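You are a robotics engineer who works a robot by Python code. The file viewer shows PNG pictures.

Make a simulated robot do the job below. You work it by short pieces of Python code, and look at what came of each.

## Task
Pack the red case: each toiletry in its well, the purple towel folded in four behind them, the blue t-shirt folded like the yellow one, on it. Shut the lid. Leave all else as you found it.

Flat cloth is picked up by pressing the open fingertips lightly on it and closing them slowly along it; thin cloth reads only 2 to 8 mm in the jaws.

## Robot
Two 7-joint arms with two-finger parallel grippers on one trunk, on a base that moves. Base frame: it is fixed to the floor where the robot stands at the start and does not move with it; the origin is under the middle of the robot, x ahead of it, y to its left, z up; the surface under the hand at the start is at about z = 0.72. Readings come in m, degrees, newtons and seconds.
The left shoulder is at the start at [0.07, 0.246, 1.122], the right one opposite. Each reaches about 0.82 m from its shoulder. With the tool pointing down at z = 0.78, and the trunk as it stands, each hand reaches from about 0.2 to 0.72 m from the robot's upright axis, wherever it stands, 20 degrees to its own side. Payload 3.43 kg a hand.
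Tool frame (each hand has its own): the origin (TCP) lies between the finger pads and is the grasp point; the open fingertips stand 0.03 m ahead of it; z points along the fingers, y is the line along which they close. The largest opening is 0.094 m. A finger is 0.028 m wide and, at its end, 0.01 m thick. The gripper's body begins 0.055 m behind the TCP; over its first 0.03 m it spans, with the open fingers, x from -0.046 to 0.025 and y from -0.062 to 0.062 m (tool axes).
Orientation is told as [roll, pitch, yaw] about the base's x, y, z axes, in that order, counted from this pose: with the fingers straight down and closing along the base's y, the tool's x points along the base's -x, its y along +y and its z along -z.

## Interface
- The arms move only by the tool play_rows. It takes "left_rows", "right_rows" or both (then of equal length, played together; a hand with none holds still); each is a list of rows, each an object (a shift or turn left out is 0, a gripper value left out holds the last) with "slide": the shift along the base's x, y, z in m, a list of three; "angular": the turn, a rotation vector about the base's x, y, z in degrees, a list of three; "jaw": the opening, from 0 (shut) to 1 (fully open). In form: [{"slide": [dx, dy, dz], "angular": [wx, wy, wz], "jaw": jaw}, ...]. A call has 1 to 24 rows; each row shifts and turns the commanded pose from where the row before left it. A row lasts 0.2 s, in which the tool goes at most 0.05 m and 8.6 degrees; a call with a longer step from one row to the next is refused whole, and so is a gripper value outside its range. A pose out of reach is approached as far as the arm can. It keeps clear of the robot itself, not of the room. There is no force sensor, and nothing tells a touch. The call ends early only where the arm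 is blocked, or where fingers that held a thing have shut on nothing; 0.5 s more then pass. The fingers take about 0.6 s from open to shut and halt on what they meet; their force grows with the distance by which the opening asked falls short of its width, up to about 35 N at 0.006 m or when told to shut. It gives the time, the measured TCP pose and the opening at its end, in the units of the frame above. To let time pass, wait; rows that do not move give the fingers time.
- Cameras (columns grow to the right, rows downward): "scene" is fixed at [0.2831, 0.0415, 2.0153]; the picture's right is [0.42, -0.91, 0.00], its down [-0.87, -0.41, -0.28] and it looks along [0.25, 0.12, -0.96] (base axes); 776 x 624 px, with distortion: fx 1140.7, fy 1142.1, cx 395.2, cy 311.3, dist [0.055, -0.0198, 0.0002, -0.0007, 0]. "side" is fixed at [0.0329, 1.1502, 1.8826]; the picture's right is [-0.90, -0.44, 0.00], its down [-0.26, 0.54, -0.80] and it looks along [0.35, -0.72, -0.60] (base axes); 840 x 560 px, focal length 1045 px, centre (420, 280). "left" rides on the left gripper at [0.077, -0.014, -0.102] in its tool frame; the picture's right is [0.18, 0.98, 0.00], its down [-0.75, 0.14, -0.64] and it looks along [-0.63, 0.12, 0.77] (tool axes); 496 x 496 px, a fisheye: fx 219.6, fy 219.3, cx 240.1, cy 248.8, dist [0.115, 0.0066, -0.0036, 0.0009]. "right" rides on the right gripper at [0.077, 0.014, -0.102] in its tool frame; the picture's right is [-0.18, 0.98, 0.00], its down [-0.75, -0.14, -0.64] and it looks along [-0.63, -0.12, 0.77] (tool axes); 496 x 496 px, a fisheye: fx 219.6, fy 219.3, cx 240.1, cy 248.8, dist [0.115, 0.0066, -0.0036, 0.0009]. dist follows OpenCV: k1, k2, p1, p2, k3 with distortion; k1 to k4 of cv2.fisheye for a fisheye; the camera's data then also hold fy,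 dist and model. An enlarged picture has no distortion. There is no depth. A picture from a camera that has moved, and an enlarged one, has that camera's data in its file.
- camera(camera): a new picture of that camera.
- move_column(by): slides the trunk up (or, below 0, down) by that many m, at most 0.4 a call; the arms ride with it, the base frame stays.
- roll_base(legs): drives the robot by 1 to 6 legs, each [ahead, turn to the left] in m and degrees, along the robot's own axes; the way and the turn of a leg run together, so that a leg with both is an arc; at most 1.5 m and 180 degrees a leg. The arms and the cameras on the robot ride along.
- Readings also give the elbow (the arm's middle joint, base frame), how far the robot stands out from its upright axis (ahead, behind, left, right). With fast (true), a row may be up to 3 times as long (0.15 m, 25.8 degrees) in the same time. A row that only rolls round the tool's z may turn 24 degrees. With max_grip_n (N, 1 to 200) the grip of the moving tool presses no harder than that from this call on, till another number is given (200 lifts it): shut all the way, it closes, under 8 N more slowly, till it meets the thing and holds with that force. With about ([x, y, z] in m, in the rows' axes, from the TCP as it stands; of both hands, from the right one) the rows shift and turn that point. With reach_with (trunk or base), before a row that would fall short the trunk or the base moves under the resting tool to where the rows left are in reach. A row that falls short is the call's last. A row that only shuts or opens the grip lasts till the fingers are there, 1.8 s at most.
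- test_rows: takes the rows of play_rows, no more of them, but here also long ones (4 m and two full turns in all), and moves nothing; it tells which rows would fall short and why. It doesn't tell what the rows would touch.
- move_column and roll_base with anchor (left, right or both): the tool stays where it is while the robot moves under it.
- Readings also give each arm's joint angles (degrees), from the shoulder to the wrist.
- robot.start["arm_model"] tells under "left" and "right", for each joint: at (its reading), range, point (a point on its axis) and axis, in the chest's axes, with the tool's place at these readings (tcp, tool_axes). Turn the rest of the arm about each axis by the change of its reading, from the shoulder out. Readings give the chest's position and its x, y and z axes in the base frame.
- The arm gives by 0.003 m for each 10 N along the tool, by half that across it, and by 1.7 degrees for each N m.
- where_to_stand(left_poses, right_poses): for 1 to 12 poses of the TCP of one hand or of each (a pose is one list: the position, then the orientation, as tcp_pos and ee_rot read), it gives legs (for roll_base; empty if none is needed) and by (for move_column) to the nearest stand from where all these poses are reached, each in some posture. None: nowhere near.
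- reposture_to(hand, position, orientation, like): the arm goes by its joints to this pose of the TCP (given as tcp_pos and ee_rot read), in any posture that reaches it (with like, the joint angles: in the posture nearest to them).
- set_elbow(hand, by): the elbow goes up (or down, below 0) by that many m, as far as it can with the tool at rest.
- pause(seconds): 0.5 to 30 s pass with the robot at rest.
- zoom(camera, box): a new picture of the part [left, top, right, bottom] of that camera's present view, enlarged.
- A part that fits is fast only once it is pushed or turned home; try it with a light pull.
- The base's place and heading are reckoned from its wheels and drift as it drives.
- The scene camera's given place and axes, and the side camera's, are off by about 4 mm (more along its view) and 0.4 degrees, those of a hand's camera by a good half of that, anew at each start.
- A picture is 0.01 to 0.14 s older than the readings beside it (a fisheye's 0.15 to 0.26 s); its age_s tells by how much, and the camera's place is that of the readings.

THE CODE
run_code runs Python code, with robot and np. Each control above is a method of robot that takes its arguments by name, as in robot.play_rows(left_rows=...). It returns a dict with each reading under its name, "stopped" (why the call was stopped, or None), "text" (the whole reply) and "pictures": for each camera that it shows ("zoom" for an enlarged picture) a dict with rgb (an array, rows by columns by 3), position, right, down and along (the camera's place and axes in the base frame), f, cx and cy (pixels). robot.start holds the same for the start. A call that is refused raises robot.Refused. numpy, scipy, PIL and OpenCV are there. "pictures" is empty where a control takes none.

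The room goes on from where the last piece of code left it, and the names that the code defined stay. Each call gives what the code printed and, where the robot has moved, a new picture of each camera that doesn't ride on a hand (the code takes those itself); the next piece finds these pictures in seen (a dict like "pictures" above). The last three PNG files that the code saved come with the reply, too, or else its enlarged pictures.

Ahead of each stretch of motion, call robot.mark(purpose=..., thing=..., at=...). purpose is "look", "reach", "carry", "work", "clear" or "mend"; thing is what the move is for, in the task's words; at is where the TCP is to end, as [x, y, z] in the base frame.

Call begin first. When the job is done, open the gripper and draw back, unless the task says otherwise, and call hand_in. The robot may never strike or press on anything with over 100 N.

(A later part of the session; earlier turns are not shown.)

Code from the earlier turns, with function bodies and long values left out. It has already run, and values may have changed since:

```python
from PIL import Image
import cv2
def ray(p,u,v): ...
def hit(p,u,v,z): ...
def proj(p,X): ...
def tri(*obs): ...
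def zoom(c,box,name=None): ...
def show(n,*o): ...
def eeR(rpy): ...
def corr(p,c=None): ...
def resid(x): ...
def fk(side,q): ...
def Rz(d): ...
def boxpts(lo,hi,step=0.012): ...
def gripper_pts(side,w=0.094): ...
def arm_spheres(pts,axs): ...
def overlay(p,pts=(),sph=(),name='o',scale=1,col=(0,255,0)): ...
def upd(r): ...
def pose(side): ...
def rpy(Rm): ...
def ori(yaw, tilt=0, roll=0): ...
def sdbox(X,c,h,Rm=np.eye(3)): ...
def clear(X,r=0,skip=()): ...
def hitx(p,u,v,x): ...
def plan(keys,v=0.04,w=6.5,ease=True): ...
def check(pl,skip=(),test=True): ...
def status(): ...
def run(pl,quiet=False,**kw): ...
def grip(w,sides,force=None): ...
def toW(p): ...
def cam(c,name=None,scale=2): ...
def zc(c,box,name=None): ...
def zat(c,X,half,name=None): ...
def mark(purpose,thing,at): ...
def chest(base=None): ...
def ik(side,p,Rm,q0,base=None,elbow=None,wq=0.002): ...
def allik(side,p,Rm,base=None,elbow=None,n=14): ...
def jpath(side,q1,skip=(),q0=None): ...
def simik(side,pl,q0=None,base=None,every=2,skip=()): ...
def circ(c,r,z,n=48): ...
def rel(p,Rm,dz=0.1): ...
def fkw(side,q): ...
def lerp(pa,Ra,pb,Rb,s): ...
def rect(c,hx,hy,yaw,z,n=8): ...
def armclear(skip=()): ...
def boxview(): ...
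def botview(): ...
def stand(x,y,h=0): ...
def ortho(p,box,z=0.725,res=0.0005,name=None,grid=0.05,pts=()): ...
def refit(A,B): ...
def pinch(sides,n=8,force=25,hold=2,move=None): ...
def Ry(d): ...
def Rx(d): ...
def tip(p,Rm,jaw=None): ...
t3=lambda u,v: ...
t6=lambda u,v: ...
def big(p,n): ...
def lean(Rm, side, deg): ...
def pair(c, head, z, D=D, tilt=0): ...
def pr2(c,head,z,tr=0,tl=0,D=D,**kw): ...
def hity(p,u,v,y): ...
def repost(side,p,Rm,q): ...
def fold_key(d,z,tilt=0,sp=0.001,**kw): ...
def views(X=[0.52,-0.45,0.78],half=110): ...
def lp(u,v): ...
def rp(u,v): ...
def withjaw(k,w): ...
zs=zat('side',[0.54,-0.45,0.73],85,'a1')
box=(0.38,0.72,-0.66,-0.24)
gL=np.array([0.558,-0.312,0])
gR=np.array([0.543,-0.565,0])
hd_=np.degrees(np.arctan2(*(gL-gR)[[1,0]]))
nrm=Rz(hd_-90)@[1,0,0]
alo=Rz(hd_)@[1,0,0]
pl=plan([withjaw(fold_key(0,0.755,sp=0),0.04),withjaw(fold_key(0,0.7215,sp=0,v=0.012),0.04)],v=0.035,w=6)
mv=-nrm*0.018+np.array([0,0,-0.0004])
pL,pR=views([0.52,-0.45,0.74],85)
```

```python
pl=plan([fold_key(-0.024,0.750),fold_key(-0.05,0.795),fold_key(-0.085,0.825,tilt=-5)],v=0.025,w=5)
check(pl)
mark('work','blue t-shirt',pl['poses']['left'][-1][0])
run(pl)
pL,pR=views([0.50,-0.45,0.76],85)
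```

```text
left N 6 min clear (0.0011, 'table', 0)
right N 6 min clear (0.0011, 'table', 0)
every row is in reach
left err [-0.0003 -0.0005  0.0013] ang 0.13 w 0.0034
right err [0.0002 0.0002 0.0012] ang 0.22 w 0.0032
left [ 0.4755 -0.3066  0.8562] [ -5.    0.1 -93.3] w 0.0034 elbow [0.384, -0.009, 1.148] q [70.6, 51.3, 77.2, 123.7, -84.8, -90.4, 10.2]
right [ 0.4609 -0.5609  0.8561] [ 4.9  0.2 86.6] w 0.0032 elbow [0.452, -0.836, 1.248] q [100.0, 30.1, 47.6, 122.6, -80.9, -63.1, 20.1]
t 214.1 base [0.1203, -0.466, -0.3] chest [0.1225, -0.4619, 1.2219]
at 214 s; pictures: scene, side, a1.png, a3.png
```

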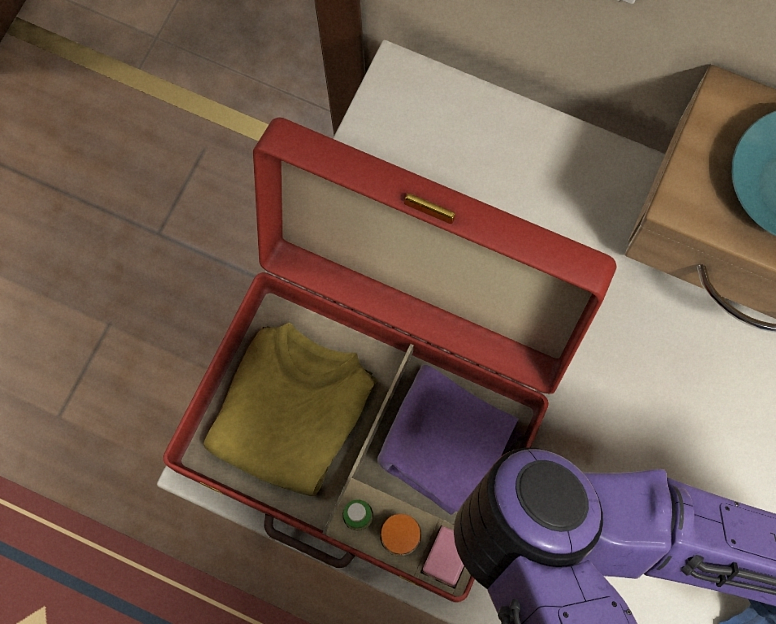

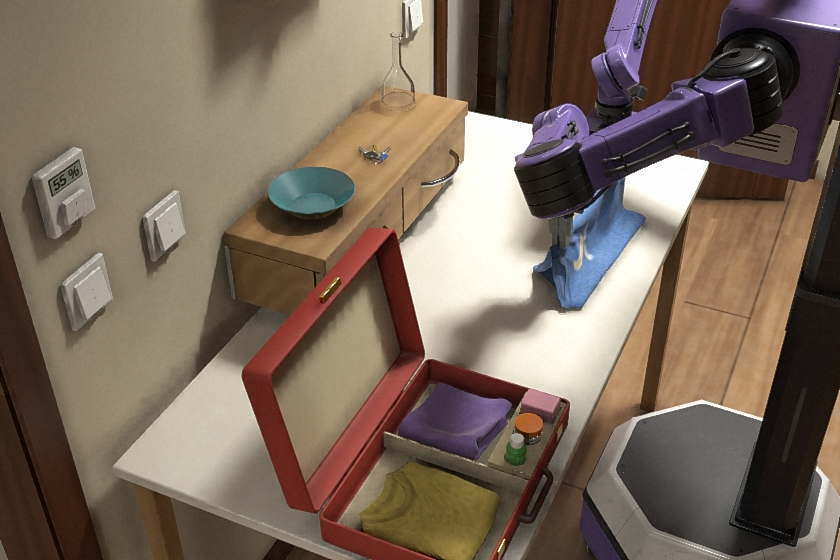

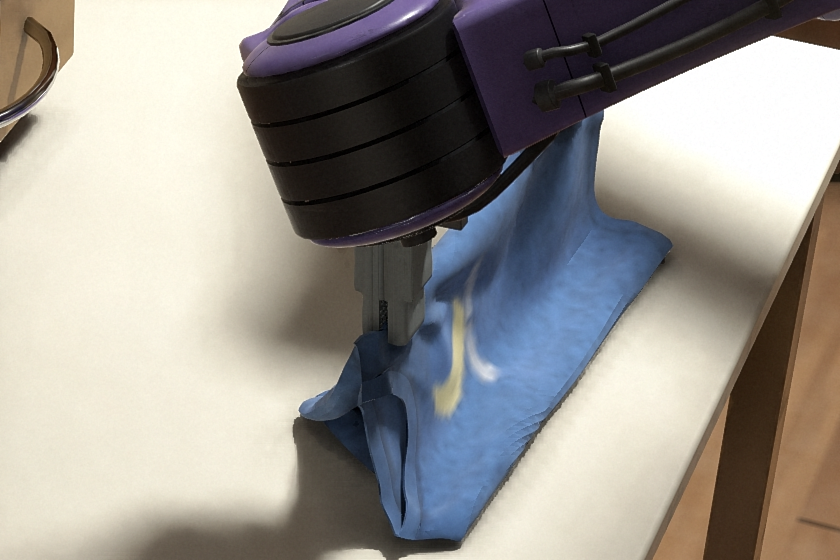

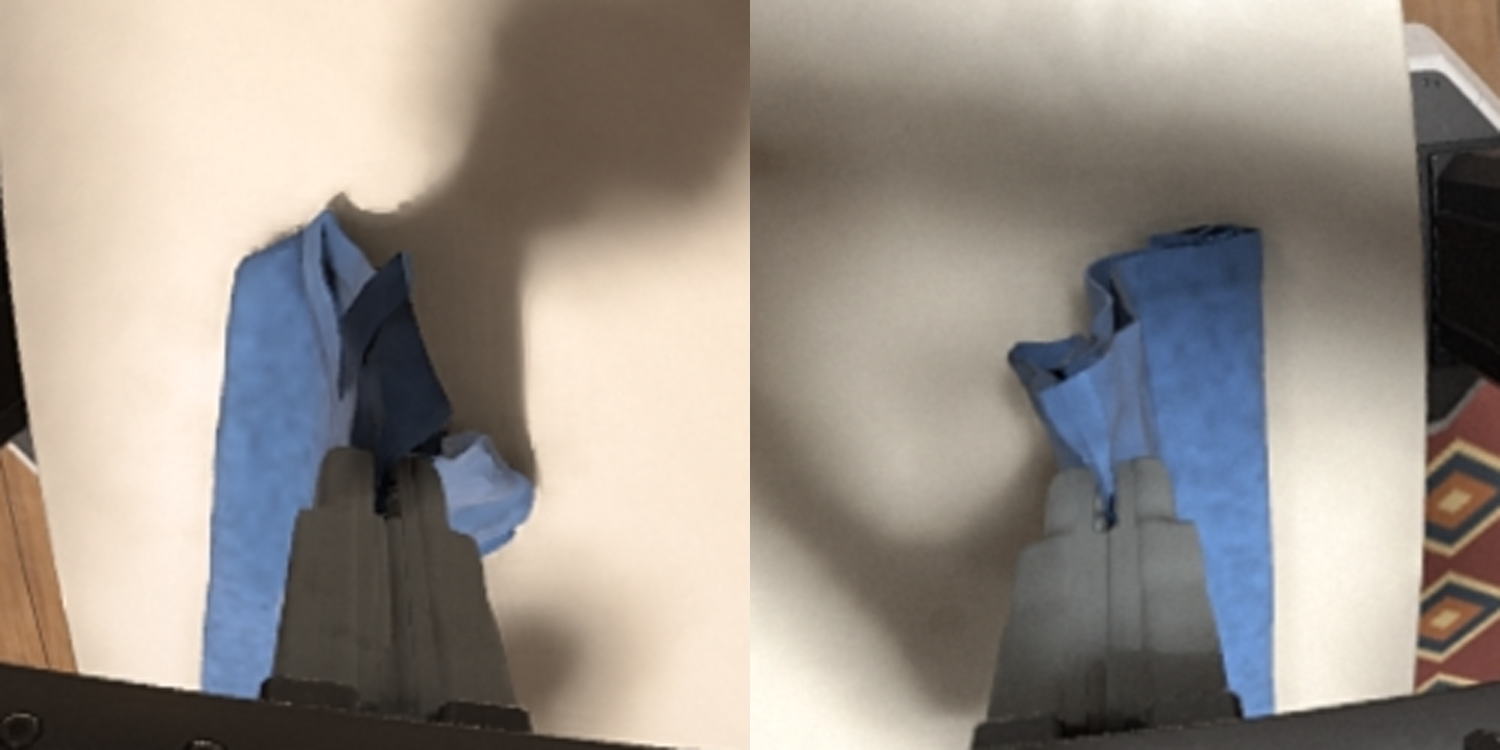

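```python
pl=plan([fold_key(-0.112,0.843,tilt=-11),fold_key(-0.142,0.847,tilt=-20)],v=0.022,w=5)
check(pl)
mark('work','blue t-shirt',pl['poses']['left'][-1][0])
run(pl)
pL,pR=views([0.46,-0.43,0.77],75)
```

```text
left N 4 min clear (0.1041, 'table', 0)
right N 4 min clear (0.1041, 'table', 0)
every row is in reach
left err [0.0002 0.0002 0.001 ] ang 0.27 w 0.0034
right err [-0.0001  0.0008  0.0014] ang 0.2 w 0.0032
left [ 0.4267 -0.303   0.8762] [-20.   -0.2 -93.2] w 0.0034 elbow [0.384, -0.007, 1.155] q [72.2, 51.9, 76.9, 124.7, -66.3, -96.6, 10.0]
right [ 0.4113 -0.5575  0.8766] [20.  -0.2 86.6] w 0.0032 elbow [0.447, -0.846, 1.245] q [99.2, 32.4, 49.9, 123.8, -62.1, -66.6, 10.6]
t 215.7 base [0.1203, -0.466, -0.3] chest [0.1224, -0.4619, 1.2231]
at 216 s; pictures: scene, side, a1.png, a3.png
```

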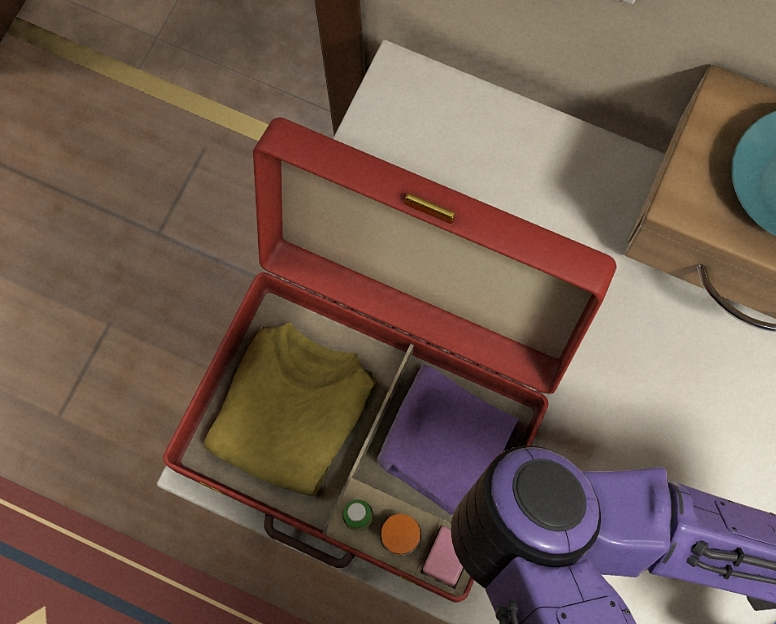

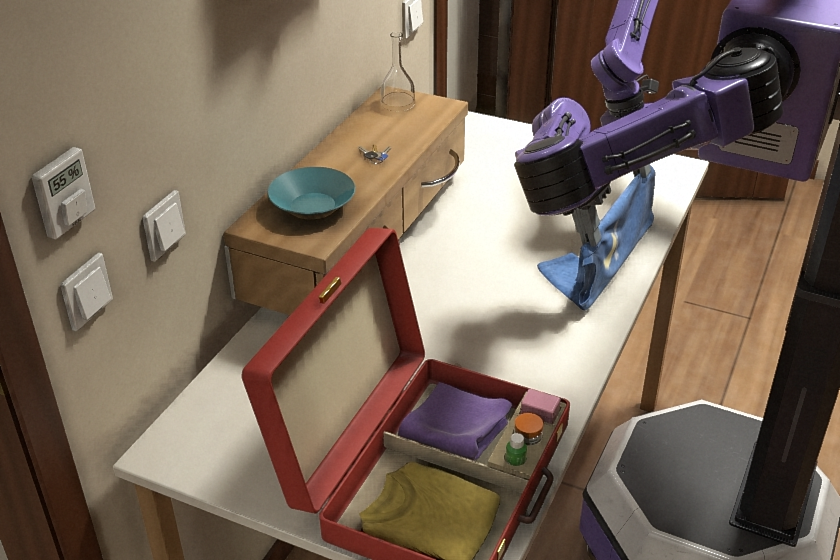

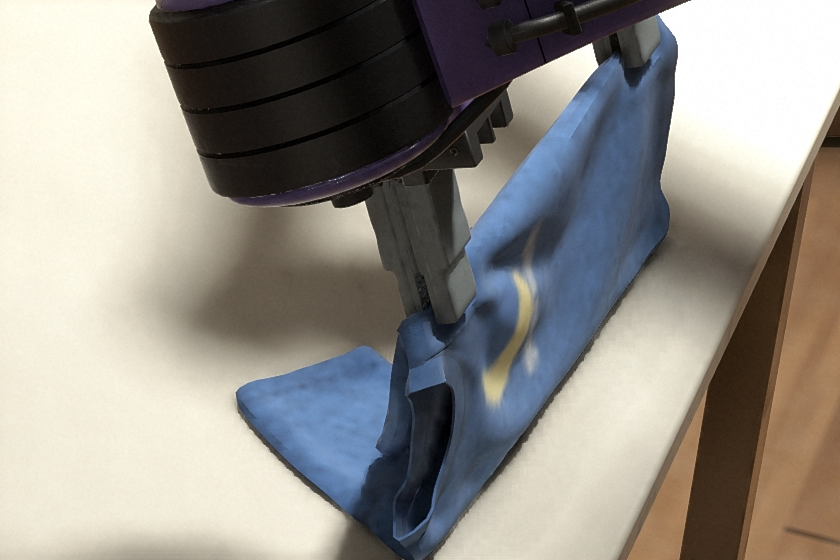

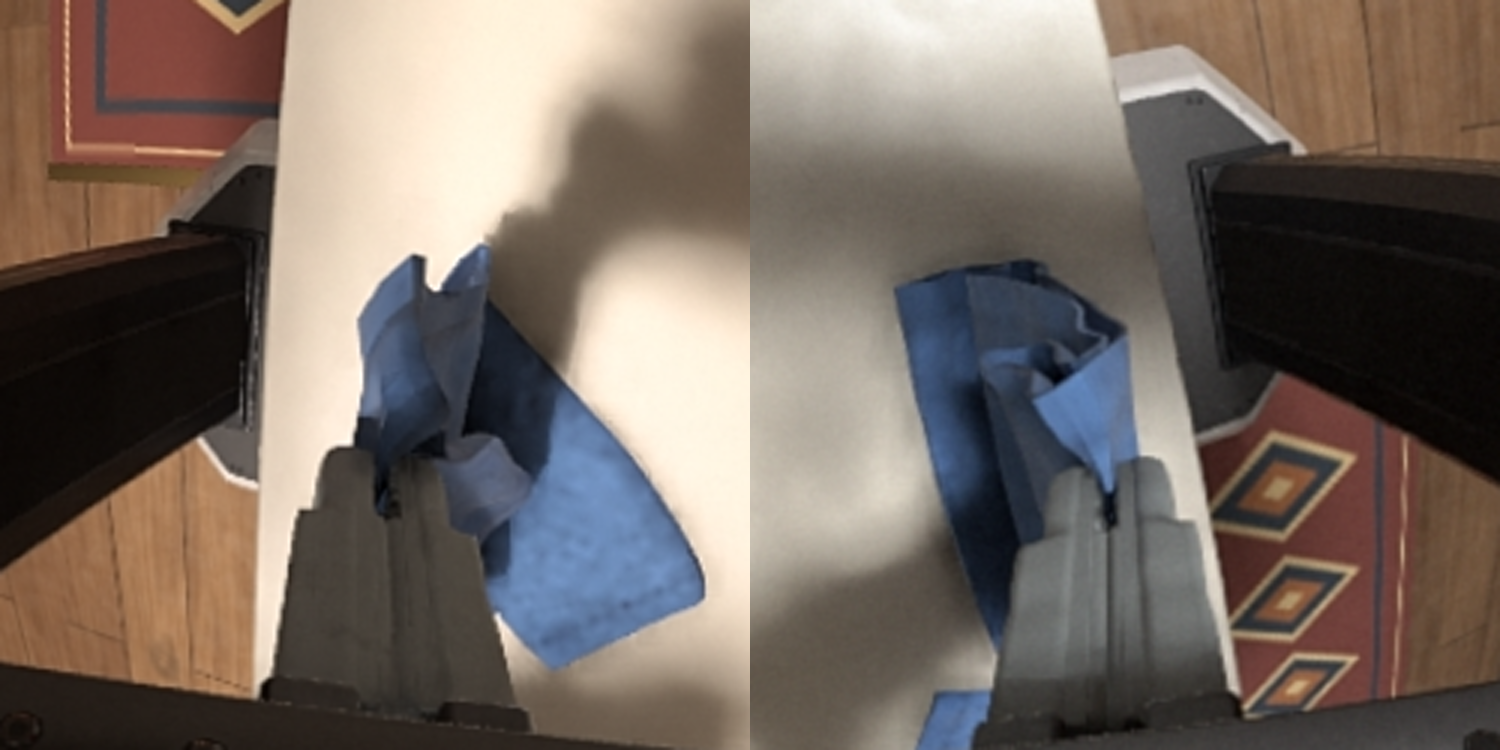

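```python
zs=zat('side',[0.46,-0.43,0.77],75,'a1')
show('far cuff',(zs,378,449),(pL,*lp(533,487)))
show('near cuff tip',(zs,238,397),(pL,*lp(704,595)))
print('near flap hem corner',hit(pR,*rp(897,287),0.724),' along',hit(pR,*rp(990,640),0.724))
print('near fold hem',hit(pR,*rp(1045,265),0.726))
for z in (0.81,0.80,0.79,0.78): print('far flap hem corner',hit(pR,*rp(985,352),z))
for s in('left','right'): print(s,pose(s)[0]+pose(s)[1]@[0,0,0.03])
Image.fromarray(cv2.resize(pR['rgb'][110:270,150:290],None,fx=6,fy=6,interpolation=cv2.INTER_CUBIC)).save('a2.png')
```

```text
far cuff [ 0.4484 -0.336   0.7343] [0.0003, 0.0003]
near cuff tip [ 0.5313 -0.3651  0.7207] [0.0005, 0.0005]
near flap hem corner [ 0.4264 -0.6033  0.724 ]  along [ 0.4486 -0.444   0.724 ]
near fold hem [ 0.3741 -0.5933  0.726 ]
far flap hem corner [ 0.413  -0.5922  0.81  ]
far flap hem corner [ 0.4121 -0.5896  0.8   ]
far flap hem corner [ 0.4111 -0.587   0.79  ]
far flap hem corner [ 0.4102 -0.5844  0.78  ]
left [ 0.4165 -0.3026  0.848 ]
right [ 0.4011 -0.5567  0.8484]
at 216 s; pictures: a1.png, a2.png
```

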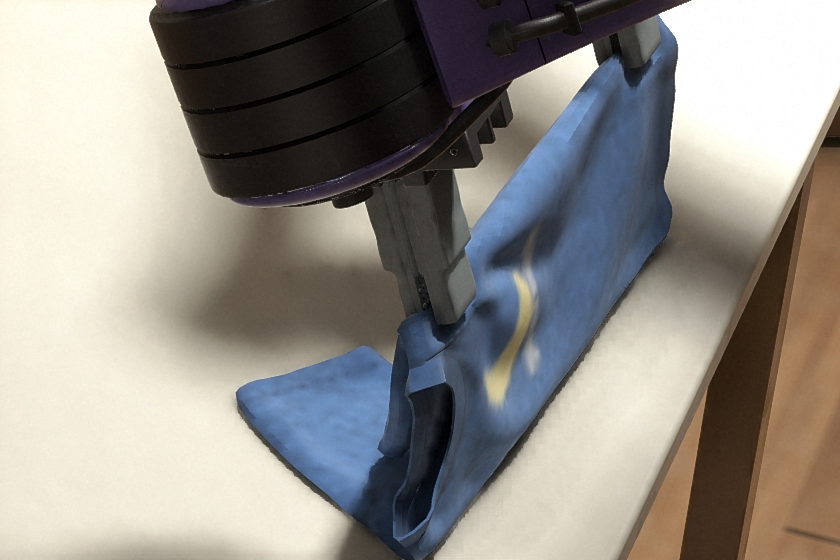

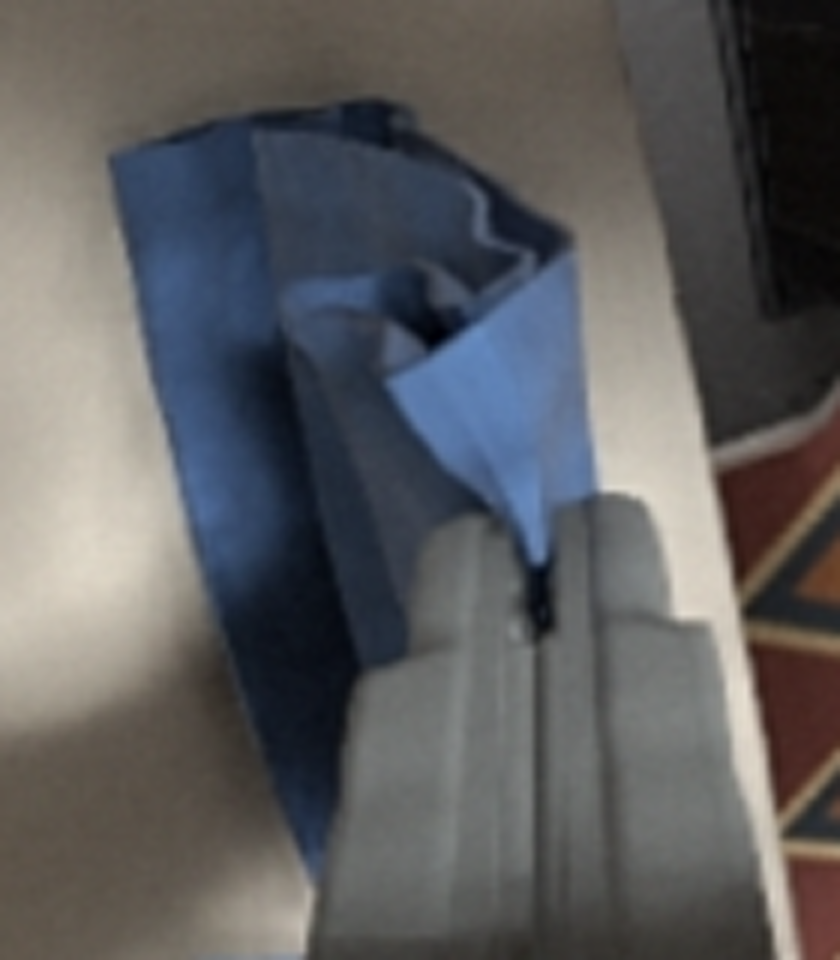

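```python
pl=plan([fold_key(-0.156,0.838,tilt=-22,n=1.5),fold_key(-0.146,0.829,tilt=-22,n=1.2),fold_key(-0.104,0.821,tilt=-22)],v=0.02,w=5)
check(pl)
mark('work','blue t-shirt',pl['poses']['left'][-1][0])
run(pl)
pL,pR=views([0.48,-0.43,0.77],75)
```

```text
left N 5 min clear (0.0973, 'table', 5)
right N 5 min clear (0.0973, 'table', 5)
every row is in reach
left err [-0.0002  0.0003  0.0009] ang 0.29 w 0.0034
right err [-0.0002  0.0002  0.0008] ang 0.14 w 0.0032
left [ 0.4652 -0.3052  0.8497] [-22.1  -0.2 -93.2] w 0.0034 elbow [0.399, -0.026, 1.143] q [70.2, 46.7, 77.8, 112.8, -63.7, -96.5, 3.0]
right [ 0.4501 -0.5603  0.8496] [21.9 -0.1 86.6] w 0.0032 elbow [0.452, -0.837, 1.224] q [94.5, 30.5, 50.8, 112.6, -57.2, -68.5, 1.7]
t 217.7 base [0.1203, -0.466, -0.3] chest [0.1222, -0.4618, 1.2226]
at 218 s; pictures: scene, side, a1.png, a3.png
```

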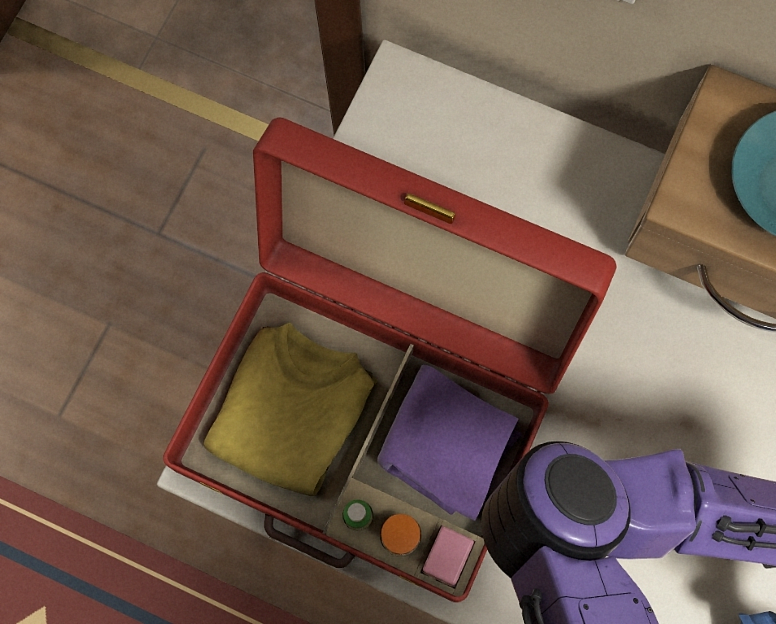

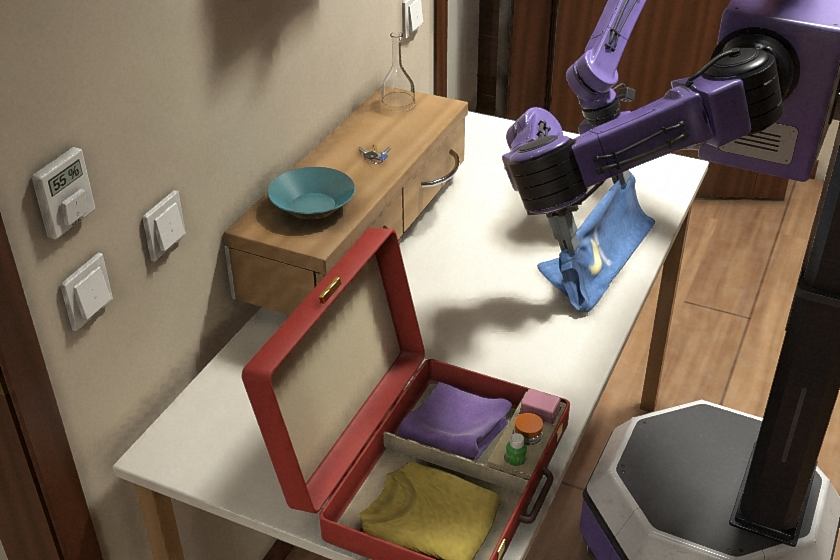

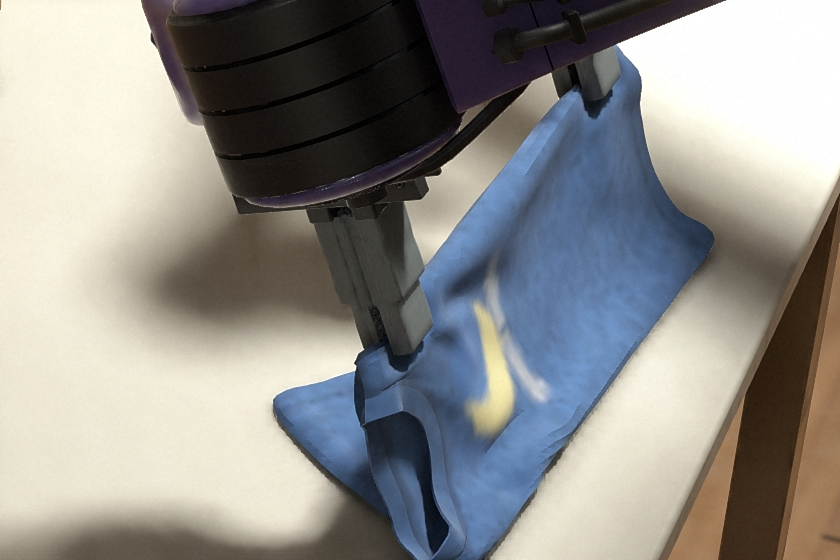

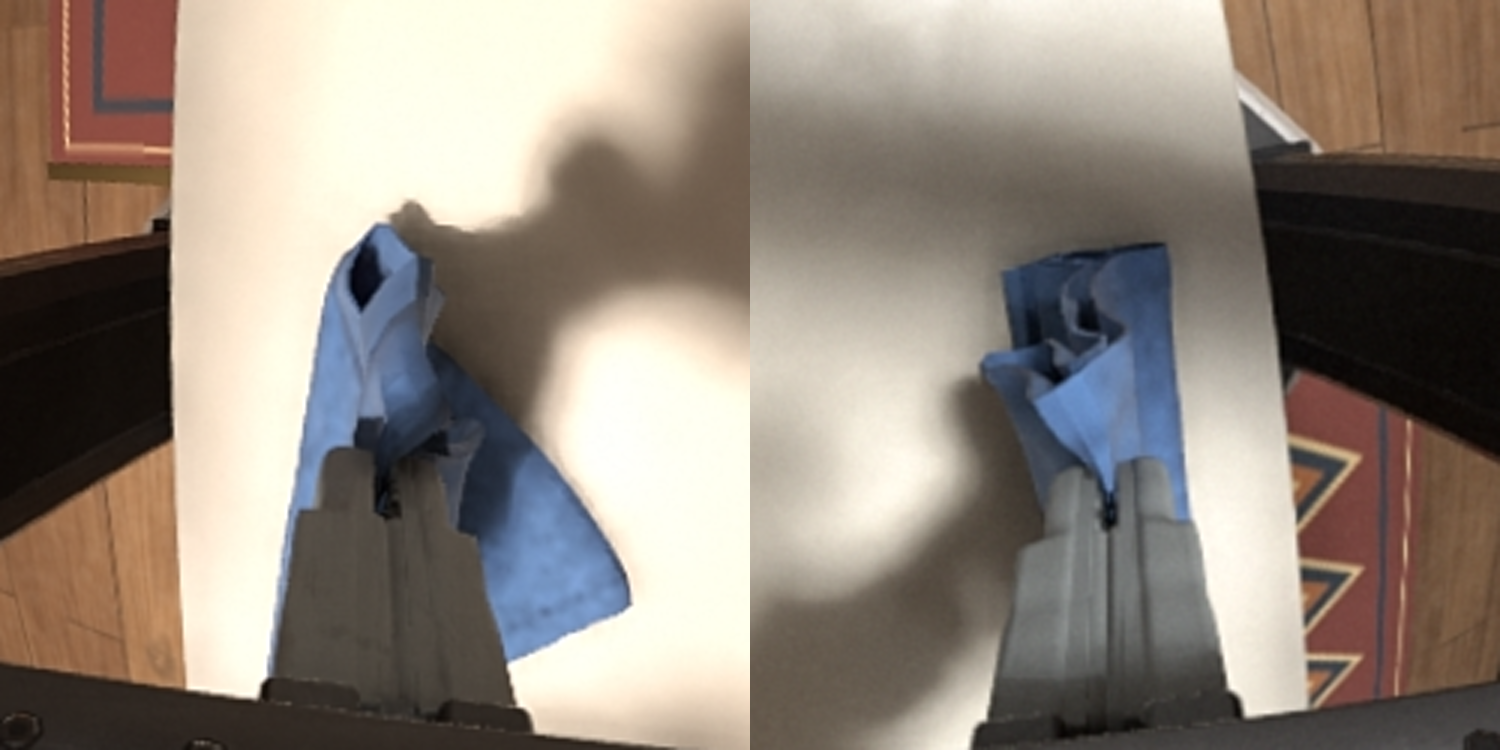

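```python
print('near fold hem',hit(pR,*rp(1167,245),0.728),'flap edge',hit(pR,*rp(1003,272),0.724))
pl=plan([fold_key(-0.08,0.802,tilt=-27),fold_key(-0.062,0.768,tilt=-37)],v=0.018,w=5)
check(pl)
mark('work','blue t-shirt',pl['poses']['left'][-1][0])
run(pl)
pL,pR=views([0.50,-0.45,0.76],80)
armclear()
```

```text
near fold hem [ 0.3721 -0.5948  0.728 ] flap edge [ 0.4281 -0.6023  0.724 ]
left N 5 min clear (0.042, 'table', 5)
right N 5 min clear (0.042, 'table', 5)
every row is in reach
left err [-0.001  -0.0003  0.0014] ang 0.24 w 0.0034
right err [-0.0003  0.0013  0.0012] ang 0.37 w 0.0032
left [ 0.5132 -0.3087  0.7934] [-36.8  -0.1 -93.3] w 0.0034 elbow [0.429, -0.091, 1.107] q [65.3, 31.3, 77.7, 81.0, -46.6, -105.3, -10.7]
right [ 0.4988 -0.5621  0.7932] [36.8 -0.3 86.7] w 0.0032 elbow [0.462, -0.796, 1.158] q [80.2, 22.0, 55.2, 81.9, -34.9, -83.9, -16.8]
t 219.8 base [0.1203, -0.466, -0.3] chest [0.122, -0.4618, 1.2221]
left arm clear (0.095, 'shelf')
right arm clear (0.109, 'shelf')
at 220 s; pictures: scene, side, a1.png, a3.png
```

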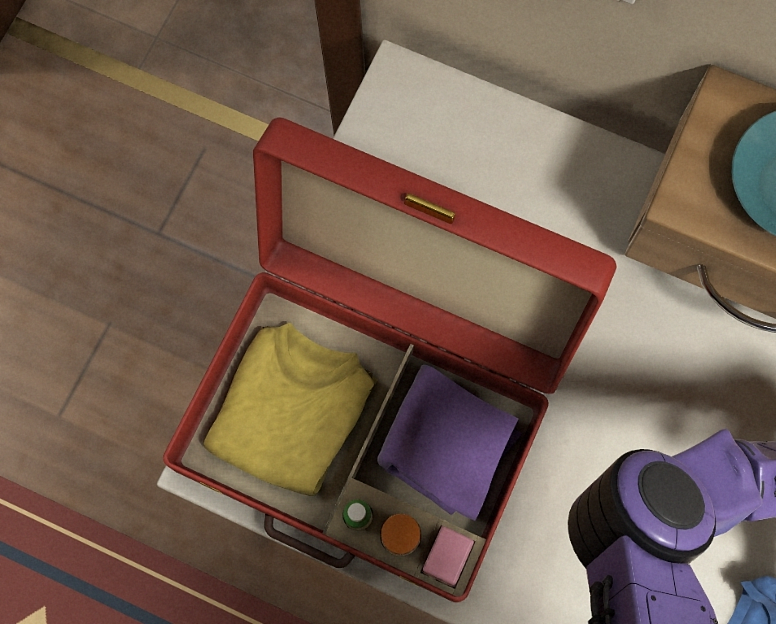

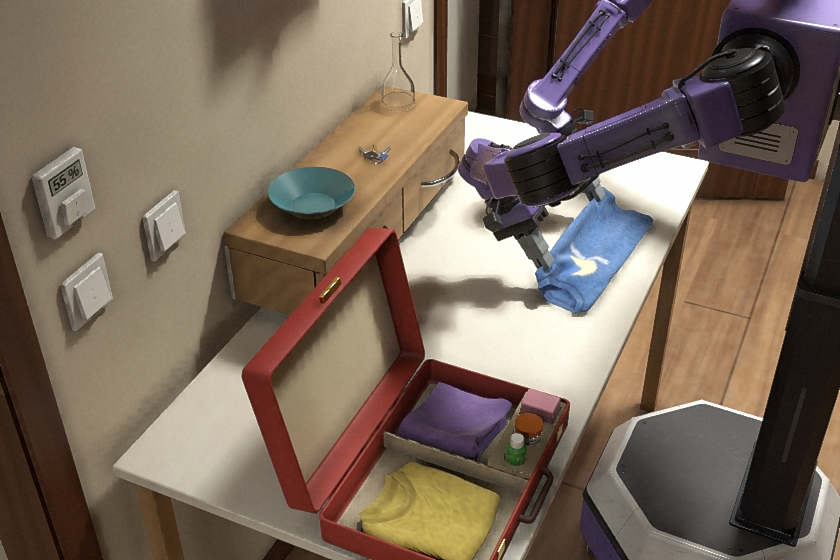

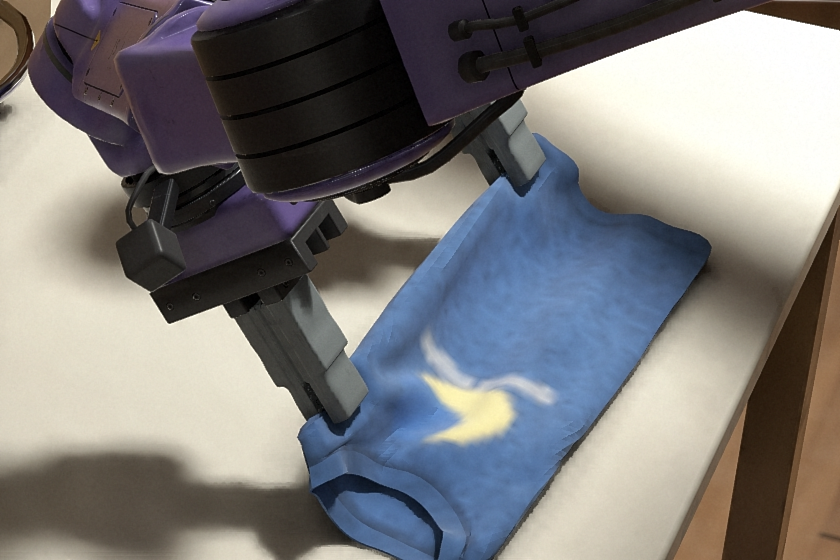

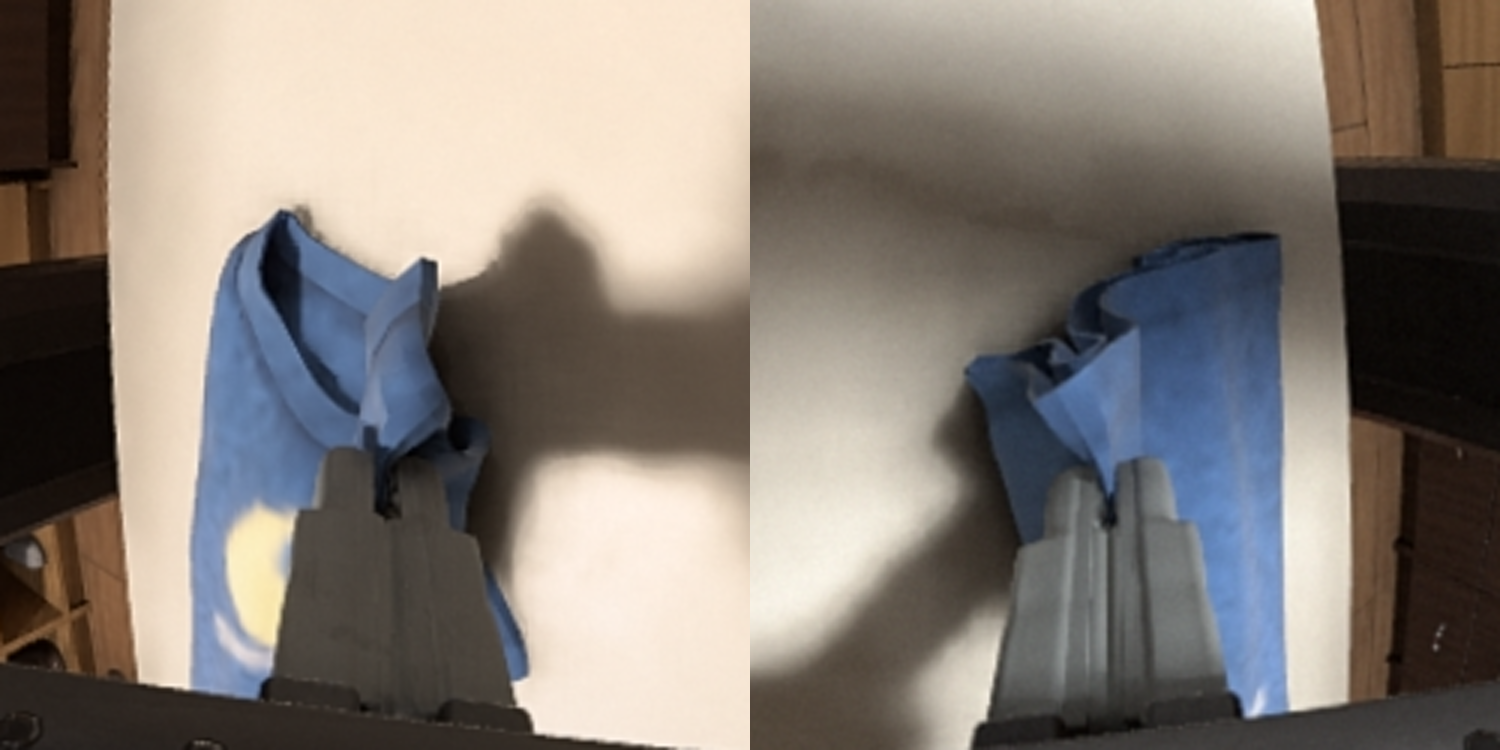

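```python
for z in (0.745,0.735,0.725): print(z,hit(pR,*rp(967,370),z),hit(pR,*rp(1018,540),z))
print('near fold hem',hit(pR,*rp(1280,237),0.728),'mid',hit(pR,*rp(1285,650),0.728),'shoulder',hit(pL,*lp(220,285),0.728),hit(pL,*lp(192,560),0.728))
print('near cuff tip',hit(pL,*lp(527,675),0.722))
for s in('left','right'): print(s,pose(s)[0]+pose(s)[1]@[0,0,0.03])
Image.fromarray(cv2.resize(pR['rgb'][110:270,150:310],None,fx=6,fy=6,interpolation=cv2.INTER_CUBIC)).save('a2.png')
```

```text
0.745 [ 0.4934 -0.5987  0.745 ] [ 0.4963 -0.5539  0.745 ]
0.735 [ 0.4896 -0.5956  0.735 ] [ 0.4928 -0.5475  0.735 ]
0.725 [ 0.4859 -0.5925  0.725 ] [ 0.4893 -0.5411  0.725 ]
near fold hem [ 0.3719 -0.5934  0.728 ] mid [ 0.3884 -0.4173  0.728 ] shoulder [ 0.4001 -0.2792  0.728 ] [ 0.3878 -0.3915  0.728 ]
near cuff tip [ 0.5319 -0.3655  0.722 ]
left [ 0.4953 -0.3077  0.7694]
right [ 0.4809 -0.561   0.7692]
at 220 s; pictures: a2.png
```

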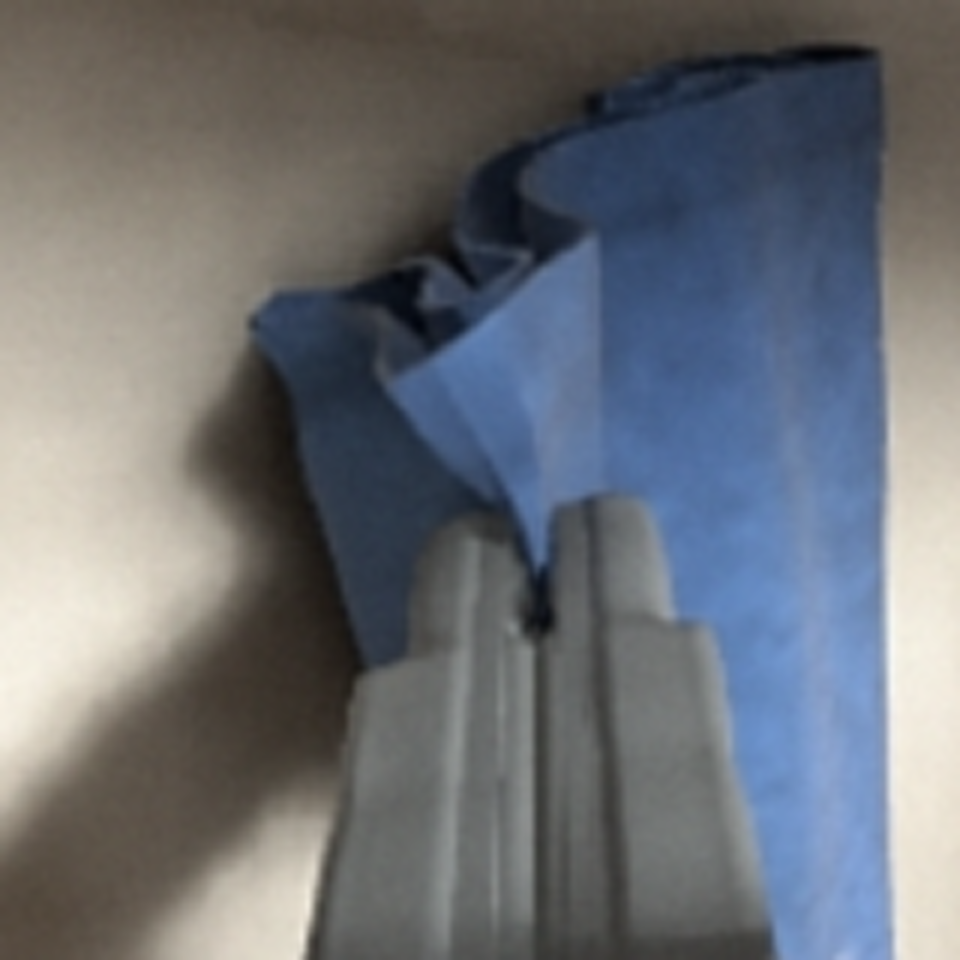

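```python
pl=plan([fold_key(-0.055,0.761,tilt=-37),fold_key(-0.025,0.750,tilt=-37)],v=0.012,w=5)
check(pl)
mark('work','blue t-shirt',pl['poses']['left'][-1][0])
run(pl)
pL,pR=views([0.50,-0.45,0.76],80)
armclear()
```

```text
left N 4 min clear (0.024, 'table', 4)
right N 4 min clear (0.024, 'table', 4)
every row is in reach
left err [-0.0006  0.0005  0.0009] ang 0.4 w 0.0034
right err [-0.0006  0.0005  0.0007] ang 0.37 w 0.0032
left [ 0.5505 -0.3101  0.7749] [-37.2  -0.3 -93.2] w 0.0034 elbow [0.44, -0.125, 1.097] q [64.4, 24.2, 77.8, 66.3, -44.2, -107.3, -17.4]
right [ 0.5354 -0.5651  0.7747] [36.8 -0.3 86.7] w 0.0032 elbow [0.463, -0.771, 1.141] q [76.7, 17.1, 55.8, 68.5, -30.9, -88.5, -21.9]
t 225.5 base [0.1203, -0.466, -0.3] chest [0.1222, -0.4618, 1.222]
left arm clear (0.0527, 'shelf')
right arm clear (0.0687, 'shelf')
at 226 s; pictures: scene, side, a1.png, a3.png
```

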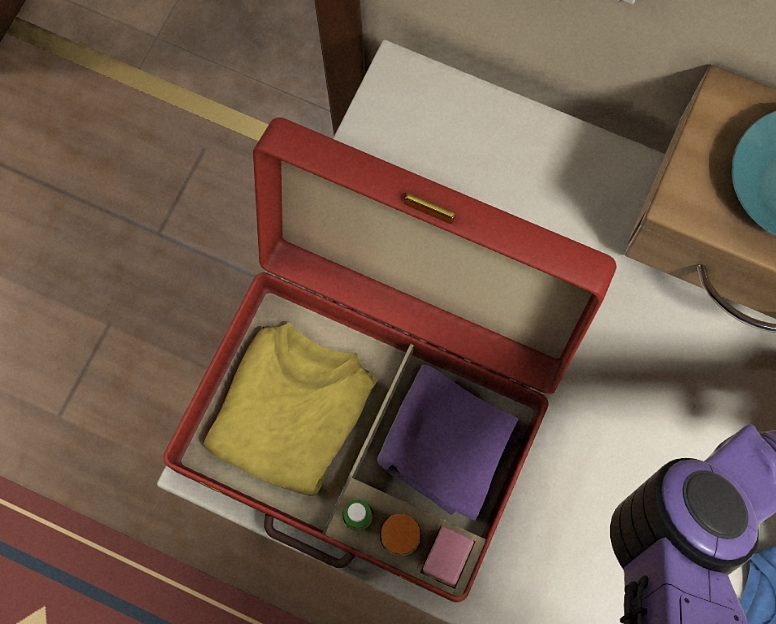

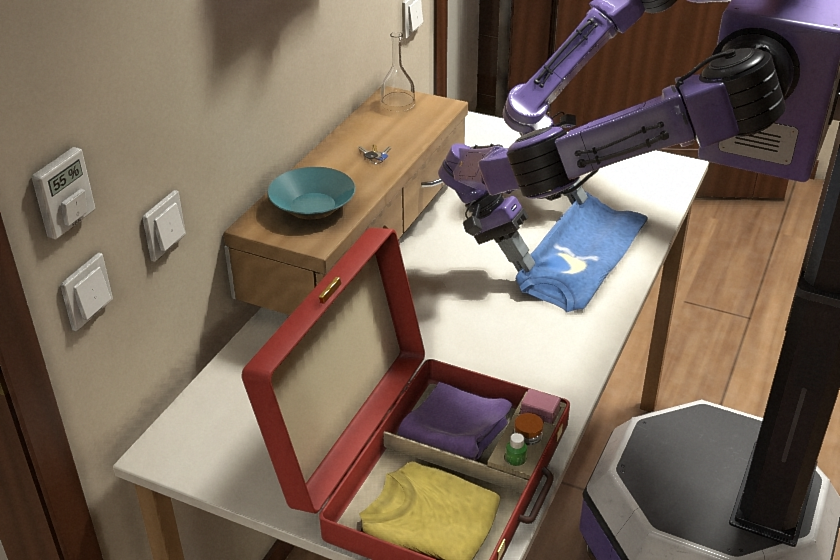

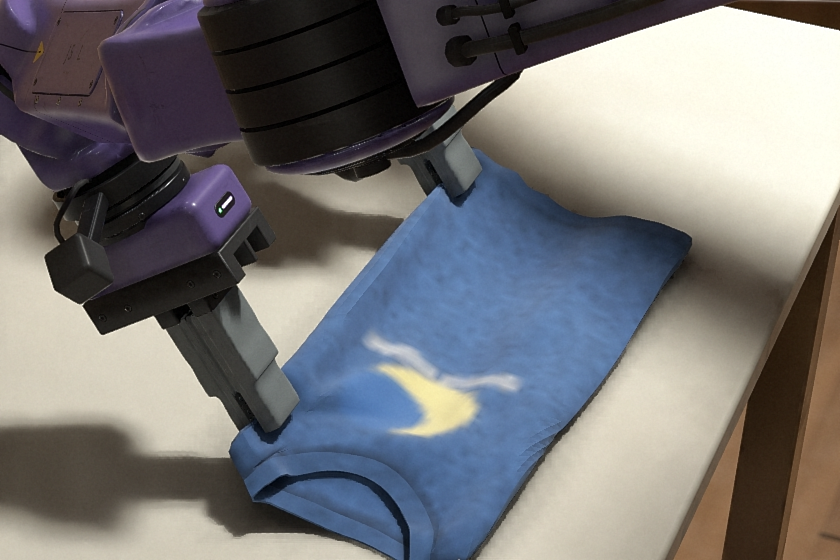

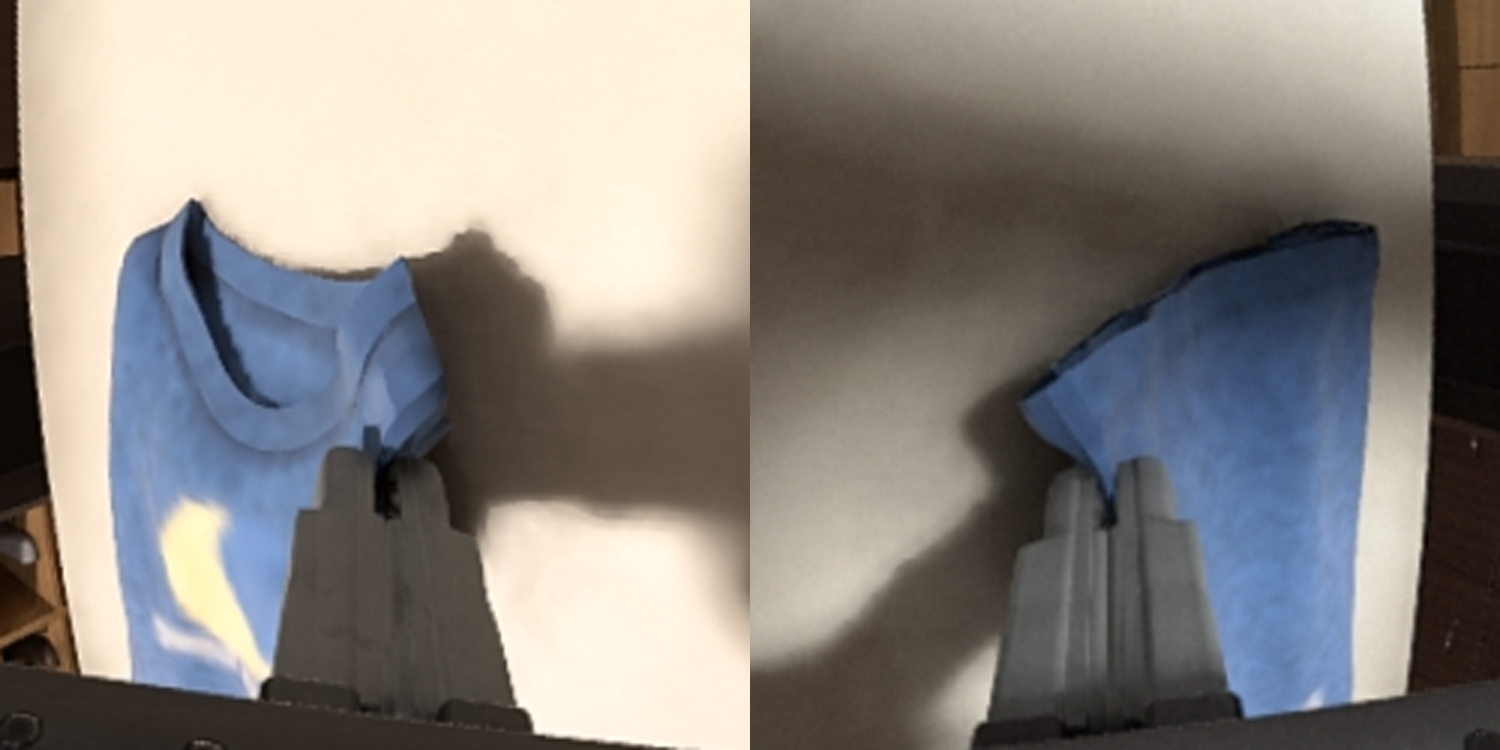

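```python
print('near fold hem',hit(pR,*rp(1378,230),0.73),'mid',hit(pR,*rp(1352,650),0.728),'shoulder',hit(pL,*lp(125,250),0.728),hit(pL,*lp(115,560),0.728))
pl=plan([fold_key(-0.020,0.742,tilt=-36),fold_key(-0.015,0.7315,tilt=-33)],v=0.008,w=4)
check(pl)
mark('work','blue t-shirt',pl['poses']['left'][-1][0])
run(pl)
mark('clear','blue t-shirt',fold_key(-0.015,0.7335,tilt=-33)['left'][0])
pl=plan([withjaw(fold_key(-0.015,0.7335,tilt=-33,n=4),0.018)])
run(pl)
pL,pR=views([0.50,-0.45,0.76],80)
```

```text
near fold hem [ 0.3836 -0.5941  0.73  ] mid [ 0.3983 -0.4109  0.728 ] shoulder [ 0.4104 -0.2721  0.728 ] [ 0.3935 -0.4003  0.728 ]
left N 3 min clear (0.0061, 'table', 3)
right N 3 min clear (0.0061, 'table', 3)
every row is in reach
left err [-0.0001  0.0004  0.0008] ang 0.24 w 0.0034
right err [0.0006 0.0003 0.001 ] ang 0.08 w 0.0032
left [ 0.5593 -0.3107  0.7575] [-33.2   0.1 -93.3] w 0.0034 elbow [0.437, -0.128, 1.089] q [62.4, 23.5, 79.2, 64.7, -50.7, -103.2, -19.5]
right [ 0.5449 -0.5658  0.7577] [33.   0.  86.7] w 0.0032 elbow [0.462, -0.768, 1.133] q [74.8, 16.4, 56.5, 66.5, -36.0, -85.1, -22.7]
t 230.8 base [0.1203, -0.466, -0.3] chest [0.1224, -0.4618, 1.2228]
left err [-0.0002  0.0002  0.0004] ang 0.29 w 0.0182
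right err [0.0006 0.0005 0.0009] ang 0.1 w 0.0186
left [ 0.5592 -0.3109  0.7591] [-33.2   0.1 -93.2] w 0.0182 elbow [0.437, -0.128, 1.09] q [62.6, 23.6, 79.1, 65.1, -50.4, -103.3, -19.2]
right [ 0.5449 -0.5656  0.7596] [33.   0.1 86.6] w 0.0186 elbow [0.462, -0.768, 1.134] q [75.2, 16.5, 56.4, 66.9, -35.9, -85.1, -22.5]
t 232.8 base [0.1203, -0.466, -0.3] chest [0.1225, -0.4619, 1.2228]
at 233 s; pictures: scene, side, a1.png, a3.png
```

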